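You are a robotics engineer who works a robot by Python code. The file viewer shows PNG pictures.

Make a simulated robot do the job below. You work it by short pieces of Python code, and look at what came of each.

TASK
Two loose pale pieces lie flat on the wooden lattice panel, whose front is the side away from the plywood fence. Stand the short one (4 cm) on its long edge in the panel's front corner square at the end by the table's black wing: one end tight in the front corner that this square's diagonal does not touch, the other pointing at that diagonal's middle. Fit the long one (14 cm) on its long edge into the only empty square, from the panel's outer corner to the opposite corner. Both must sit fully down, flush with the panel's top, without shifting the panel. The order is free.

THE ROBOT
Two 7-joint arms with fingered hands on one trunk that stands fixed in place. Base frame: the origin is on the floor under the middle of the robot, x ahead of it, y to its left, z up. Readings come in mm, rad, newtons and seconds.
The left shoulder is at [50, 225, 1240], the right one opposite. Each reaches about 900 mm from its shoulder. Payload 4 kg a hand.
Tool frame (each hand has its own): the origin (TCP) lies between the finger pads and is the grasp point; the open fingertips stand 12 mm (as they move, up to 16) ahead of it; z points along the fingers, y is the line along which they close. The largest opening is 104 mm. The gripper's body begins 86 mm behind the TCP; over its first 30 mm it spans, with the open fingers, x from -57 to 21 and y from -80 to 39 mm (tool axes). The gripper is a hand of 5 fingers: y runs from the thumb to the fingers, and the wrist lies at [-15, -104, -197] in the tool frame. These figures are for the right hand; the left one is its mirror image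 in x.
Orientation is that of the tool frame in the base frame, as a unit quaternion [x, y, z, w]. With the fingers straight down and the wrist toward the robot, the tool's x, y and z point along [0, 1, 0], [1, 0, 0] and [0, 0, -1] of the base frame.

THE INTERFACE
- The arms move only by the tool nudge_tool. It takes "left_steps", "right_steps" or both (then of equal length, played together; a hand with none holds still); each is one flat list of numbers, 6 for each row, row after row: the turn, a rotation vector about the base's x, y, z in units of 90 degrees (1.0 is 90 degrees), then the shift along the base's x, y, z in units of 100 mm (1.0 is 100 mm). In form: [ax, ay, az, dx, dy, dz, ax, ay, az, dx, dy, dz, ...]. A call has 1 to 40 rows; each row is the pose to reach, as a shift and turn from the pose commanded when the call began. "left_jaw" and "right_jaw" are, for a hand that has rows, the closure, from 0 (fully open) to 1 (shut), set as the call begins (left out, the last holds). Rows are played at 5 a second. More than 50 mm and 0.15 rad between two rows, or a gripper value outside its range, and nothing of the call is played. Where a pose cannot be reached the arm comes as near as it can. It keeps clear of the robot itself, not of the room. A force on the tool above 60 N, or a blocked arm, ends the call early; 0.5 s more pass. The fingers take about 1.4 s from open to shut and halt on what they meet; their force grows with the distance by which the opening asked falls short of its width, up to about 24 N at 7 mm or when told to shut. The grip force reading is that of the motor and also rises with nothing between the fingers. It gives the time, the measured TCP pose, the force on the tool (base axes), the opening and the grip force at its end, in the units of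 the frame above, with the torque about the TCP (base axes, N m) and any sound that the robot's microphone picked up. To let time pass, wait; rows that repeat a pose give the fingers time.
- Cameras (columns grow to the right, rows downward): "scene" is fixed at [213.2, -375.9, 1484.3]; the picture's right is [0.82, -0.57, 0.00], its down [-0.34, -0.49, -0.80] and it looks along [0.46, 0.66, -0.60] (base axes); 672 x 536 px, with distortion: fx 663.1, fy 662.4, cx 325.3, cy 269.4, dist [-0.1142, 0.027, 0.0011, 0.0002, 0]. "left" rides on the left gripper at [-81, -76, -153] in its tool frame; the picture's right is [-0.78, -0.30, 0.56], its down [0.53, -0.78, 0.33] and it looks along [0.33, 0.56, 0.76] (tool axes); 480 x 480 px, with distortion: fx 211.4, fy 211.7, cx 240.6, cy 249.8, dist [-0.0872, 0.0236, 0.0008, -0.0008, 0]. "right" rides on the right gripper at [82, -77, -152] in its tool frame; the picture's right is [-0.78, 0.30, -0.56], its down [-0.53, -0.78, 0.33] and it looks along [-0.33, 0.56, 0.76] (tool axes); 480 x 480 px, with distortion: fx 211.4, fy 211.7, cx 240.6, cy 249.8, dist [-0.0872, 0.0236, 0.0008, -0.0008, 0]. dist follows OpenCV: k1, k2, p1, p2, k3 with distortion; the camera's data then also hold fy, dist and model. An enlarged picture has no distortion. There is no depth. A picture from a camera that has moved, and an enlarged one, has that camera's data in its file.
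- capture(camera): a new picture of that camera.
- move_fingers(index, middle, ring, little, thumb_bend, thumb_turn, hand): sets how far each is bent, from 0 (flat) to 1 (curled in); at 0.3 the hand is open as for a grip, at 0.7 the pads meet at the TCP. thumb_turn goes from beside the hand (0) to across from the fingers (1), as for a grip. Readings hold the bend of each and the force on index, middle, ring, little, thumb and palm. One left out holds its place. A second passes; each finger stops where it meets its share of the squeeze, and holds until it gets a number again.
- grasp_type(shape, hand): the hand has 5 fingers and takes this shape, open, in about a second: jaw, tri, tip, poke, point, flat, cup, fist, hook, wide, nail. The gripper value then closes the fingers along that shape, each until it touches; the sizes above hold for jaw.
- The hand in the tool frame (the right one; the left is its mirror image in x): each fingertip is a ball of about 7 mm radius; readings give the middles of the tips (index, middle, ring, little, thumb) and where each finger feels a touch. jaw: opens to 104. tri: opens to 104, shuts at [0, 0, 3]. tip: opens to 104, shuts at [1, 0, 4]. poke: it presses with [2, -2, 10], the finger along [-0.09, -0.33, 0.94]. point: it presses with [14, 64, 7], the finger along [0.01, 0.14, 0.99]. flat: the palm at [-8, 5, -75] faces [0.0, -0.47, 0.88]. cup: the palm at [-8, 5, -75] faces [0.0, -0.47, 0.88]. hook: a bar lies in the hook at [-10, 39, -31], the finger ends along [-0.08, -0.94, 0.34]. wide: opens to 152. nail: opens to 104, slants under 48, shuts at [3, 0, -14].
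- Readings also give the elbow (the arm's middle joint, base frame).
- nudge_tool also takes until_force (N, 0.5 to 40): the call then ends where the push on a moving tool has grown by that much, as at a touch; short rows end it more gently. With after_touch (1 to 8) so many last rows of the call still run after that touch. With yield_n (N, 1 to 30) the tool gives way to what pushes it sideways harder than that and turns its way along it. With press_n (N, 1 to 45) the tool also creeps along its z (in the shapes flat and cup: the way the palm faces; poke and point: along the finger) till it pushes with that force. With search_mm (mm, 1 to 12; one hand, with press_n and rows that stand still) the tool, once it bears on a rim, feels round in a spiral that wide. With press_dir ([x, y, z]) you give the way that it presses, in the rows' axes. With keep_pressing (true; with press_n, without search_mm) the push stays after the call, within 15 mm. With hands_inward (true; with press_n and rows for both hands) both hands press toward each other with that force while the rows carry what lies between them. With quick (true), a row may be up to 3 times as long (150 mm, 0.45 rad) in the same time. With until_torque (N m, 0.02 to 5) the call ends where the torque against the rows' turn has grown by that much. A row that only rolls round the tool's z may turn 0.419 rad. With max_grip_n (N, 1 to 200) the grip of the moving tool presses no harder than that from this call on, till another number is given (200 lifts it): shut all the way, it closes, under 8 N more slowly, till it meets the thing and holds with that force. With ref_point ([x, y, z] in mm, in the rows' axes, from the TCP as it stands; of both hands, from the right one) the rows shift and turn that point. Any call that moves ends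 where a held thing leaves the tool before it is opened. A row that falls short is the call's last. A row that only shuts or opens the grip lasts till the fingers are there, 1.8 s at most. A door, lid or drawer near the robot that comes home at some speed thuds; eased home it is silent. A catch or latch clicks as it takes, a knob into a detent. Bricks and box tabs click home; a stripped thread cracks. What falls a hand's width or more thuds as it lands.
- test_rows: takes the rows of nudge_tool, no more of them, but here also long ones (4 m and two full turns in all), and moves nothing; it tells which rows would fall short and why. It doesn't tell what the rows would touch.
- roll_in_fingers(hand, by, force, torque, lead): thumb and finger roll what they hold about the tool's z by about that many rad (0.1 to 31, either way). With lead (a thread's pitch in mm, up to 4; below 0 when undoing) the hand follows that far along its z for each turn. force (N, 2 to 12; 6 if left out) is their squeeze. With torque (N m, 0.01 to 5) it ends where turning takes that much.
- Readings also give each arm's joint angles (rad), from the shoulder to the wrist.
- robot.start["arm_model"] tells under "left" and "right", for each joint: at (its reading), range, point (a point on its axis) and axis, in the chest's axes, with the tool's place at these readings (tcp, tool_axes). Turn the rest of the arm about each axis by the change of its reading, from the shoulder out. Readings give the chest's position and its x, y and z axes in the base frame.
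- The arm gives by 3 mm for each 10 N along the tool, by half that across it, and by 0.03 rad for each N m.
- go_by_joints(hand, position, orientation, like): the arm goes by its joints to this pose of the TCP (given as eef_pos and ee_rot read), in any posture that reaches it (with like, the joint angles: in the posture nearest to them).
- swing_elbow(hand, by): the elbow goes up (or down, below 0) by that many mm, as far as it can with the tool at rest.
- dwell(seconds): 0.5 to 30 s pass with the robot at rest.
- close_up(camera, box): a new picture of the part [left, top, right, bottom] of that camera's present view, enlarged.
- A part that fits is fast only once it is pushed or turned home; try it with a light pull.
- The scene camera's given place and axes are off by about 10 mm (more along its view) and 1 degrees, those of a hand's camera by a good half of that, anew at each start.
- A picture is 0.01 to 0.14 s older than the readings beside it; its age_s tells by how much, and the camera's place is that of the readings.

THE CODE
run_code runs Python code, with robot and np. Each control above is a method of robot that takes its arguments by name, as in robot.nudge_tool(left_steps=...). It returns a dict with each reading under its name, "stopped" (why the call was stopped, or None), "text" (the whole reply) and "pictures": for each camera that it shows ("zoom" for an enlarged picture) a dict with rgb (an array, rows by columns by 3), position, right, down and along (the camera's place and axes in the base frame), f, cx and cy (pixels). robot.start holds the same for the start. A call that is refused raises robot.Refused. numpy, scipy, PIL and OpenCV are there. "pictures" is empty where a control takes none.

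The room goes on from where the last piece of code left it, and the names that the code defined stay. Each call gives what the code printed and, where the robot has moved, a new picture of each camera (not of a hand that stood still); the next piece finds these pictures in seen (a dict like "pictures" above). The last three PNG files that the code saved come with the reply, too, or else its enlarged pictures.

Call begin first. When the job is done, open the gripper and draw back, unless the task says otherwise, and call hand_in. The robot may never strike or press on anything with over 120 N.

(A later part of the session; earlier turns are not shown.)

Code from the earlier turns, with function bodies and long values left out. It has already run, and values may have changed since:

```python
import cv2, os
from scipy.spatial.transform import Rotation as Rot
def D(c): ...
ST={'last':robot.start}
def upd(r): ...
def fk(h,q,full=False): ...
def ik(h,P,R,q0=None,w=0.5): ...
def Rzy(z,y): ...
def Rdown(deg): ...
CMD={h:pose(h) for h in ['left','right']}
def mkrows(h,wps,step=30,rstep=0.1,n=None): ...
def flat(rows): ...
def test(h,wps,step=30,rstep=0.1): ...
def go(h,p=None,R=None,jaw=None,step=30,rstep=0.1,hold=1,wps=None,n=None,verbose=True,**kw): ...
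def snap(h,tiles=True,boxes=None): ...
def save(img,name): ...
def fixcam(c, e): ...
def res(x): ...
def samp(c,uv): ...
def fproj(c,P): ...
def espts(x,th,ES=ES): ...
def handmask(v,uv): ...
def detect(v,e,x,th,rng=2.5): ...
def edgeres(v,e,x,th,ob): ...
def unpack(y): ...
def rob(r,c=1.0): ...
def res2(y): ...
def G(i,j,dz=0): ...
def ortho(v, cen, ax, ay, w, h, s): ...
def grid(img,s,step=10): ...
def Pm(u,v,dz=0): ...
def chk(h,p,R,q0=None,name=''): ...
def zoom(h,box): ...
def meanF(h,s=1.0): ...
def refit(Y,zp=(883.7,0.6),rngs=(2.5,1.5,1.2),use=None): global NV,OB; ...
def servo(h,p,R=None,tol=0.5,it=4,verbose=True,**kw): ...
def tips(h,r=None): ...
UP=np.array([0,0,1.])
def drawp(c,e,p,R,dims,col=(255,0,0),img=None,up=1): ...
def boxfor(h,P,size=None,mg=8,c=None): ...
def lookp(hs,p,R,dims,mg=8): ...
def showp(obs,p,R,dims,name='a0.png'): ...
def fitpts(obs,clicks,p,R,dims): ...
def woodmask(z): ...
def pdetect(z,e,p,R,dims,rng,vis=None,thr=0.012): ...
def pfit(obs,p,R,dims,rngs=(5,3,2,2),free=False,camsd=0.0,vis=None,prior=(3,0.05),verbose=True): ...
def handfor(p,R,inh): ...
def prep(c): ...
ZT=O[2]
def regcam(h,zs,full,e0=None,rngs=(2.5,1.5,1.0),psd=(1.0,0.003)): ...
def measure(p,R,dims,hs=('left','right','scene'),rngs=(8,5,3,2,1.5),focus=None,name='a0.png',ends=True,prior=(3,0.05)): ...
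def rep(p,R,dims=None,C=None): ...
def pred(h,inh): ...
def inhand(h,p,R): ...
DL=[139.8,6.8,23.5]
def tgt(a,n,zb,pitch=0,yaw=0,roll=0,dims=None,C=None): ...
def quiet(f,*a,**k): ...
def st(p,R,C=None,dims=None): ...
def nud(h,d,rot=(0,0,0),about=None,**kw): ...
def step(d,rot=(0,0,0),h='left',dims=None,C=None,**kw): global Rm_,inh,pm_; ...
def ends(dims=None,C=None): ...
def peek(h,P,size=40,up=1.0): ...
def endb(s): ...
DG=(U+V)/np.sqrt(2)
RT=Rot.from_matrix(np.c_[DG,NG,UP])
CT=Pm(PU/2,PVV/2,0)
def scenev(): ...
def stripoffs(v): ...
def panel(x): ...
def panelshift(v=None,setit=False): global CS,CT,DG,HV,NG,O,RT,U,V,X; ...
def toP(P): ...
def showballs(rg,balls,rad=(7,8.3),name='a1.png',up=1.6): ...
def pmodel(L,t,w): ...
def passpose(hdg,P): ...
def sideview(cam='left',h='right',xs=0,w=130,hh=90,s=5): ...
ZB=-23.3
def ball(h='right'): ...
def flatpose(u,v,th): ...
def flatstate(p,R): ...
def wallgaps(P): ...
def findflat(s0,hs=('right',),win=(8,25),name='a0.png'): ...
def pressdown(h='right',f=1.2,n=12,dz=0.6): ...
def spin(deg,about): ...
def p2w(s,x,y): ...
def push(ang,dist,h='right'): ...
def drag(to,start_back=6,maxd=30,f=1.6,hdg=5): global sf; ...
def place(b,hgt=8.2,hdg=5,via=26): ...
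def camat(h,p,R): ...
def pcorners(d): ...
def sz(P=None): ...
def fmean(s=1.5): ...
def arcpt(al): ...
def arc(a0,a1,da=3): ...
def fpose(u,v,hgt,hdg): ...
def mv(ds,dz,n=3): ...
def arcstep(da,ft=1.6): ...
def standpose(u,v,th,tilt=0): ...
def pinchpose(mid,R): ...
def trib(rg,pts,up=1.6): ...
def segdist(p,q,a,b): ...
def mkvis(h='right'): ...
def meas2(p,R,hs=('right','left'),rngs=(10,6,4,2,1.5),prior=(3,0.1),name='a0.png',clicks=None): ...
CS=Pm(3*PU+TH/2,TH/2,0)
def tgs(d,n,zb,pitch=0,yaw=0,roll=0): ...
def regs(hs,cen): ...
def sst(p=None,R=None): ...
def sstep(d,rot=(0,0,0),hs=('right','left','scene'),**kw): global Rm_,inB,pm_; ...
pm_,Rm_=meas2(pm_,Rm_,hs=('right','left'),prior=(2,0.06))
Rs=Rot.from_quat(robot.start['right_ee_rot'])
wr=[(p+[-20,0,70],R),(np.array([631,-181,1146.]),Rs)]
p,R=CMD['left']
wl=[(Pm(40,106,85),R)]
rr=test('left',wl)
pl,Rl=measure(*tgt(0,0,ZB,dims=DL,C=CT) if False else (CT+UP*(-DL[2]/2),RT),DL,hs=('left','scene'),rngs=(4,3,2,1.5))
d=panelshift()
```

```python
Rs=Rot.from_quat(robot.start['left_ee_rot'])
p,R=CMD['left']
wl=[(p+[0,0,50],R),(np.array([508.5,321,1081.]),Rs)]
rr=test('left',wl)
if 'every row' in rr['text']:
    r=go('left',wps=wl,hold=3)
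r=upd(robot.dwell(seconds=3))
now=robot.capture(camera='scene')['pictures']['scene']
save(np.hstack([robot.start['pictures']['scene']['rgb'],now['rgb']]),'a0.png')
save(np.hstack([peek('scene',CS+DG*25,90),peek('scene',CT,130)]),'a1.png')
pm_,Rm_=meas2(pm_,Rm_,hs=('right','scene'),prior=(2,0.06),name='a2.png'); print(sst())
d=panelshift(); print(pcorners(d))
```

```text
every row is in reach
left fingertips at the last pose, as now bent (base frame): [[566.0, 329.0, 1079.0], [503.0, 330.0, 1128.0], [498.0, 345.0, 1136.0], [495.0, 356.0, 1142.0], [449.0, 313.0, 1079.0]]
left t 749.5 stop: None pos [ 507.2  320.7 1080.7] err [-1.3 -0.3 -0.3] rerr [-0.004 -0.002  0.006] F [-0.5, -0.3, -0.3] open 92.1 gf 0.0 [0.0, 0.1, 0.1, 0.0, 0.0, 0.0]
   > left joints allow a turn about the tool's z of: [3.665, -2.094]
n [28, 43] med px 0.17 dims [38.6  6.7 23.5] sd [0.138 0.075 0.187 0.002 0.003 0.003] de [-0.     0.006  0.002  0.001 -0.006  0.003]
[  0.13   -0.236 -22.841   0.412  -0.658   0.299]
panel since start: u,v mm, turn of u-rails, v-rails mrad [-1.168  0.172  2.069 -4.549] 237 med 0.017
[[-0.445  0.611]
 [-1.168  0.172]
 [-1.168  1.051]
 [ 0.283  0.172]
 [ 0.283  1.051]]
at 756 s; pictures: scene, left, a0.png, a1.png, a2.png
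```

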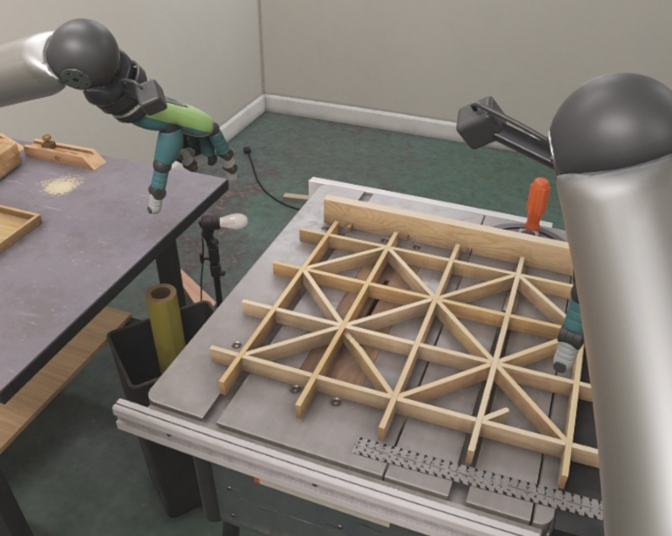

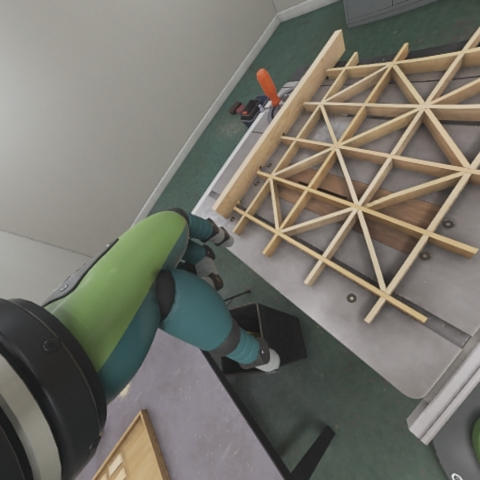

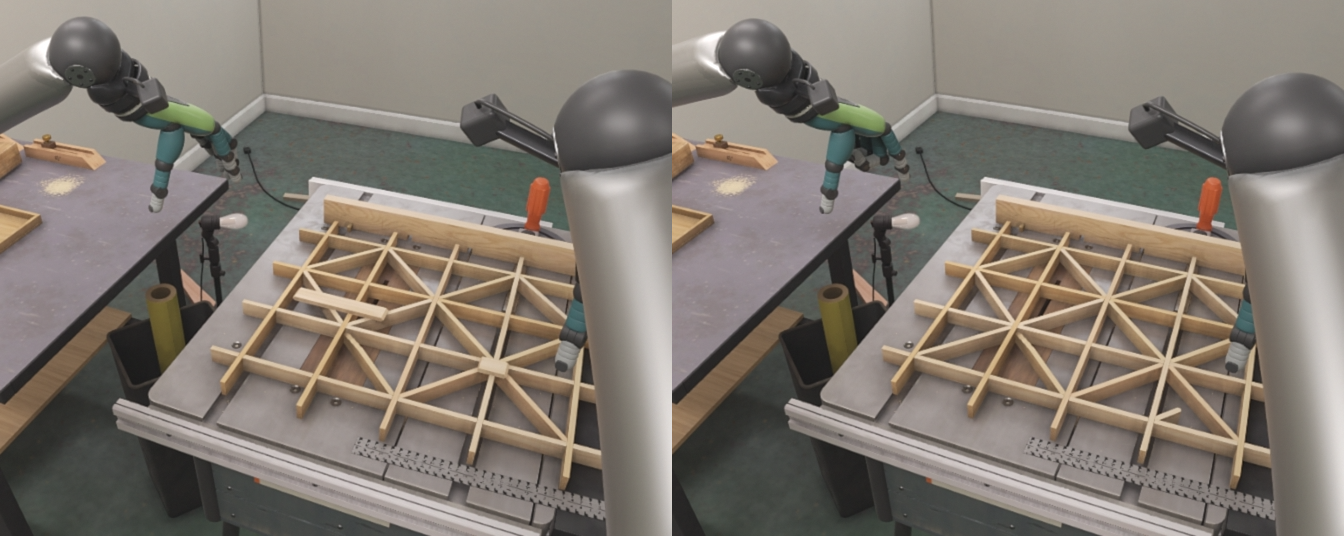

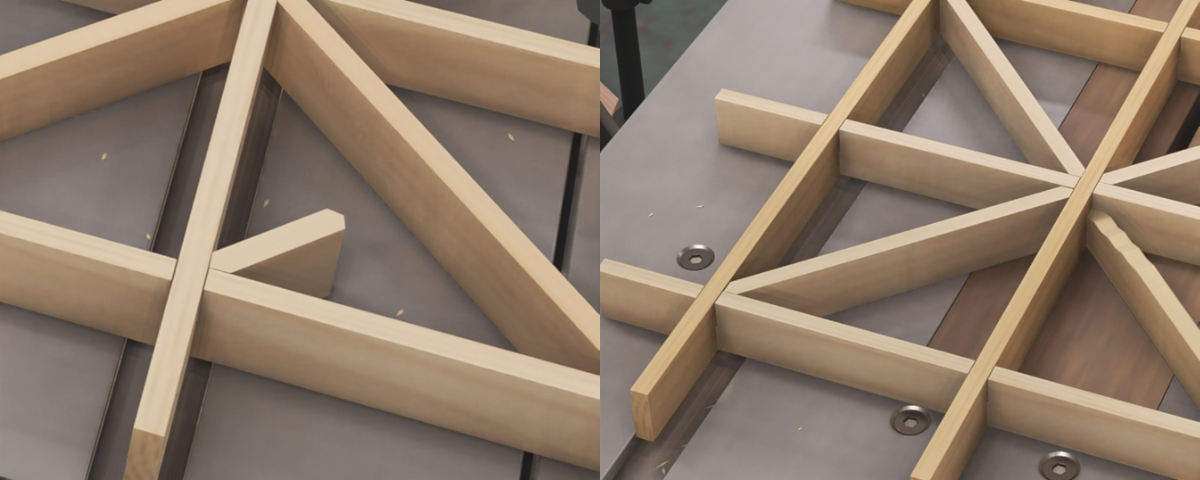

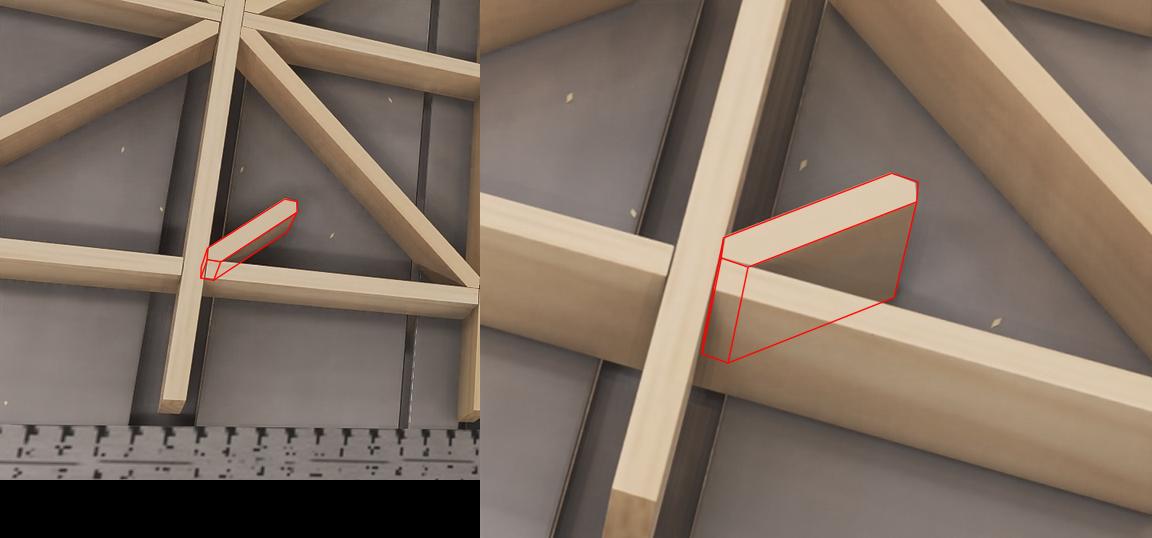

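```python
a=robot.start['pictures']['scene']['rgb']; b=now['rgb']
cr=lambda im:cv2.resize(im[305:410,310:415],None,fx=6,fy=6,interpolation=cv2.INTER_CUBIC)
save(np.hstack([cr(a),cr(b)]),'a0.png')
```

```text
at 756 s; pictures: a0.png
```

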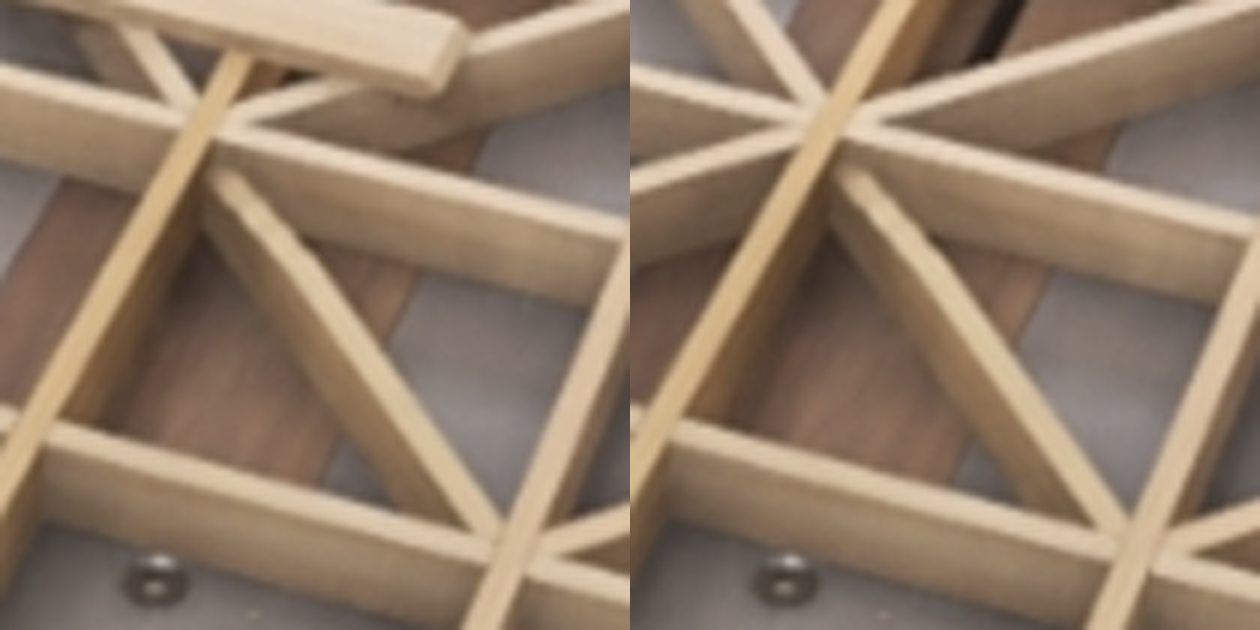

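Request:
hand_in()

```text
Handed in.
```

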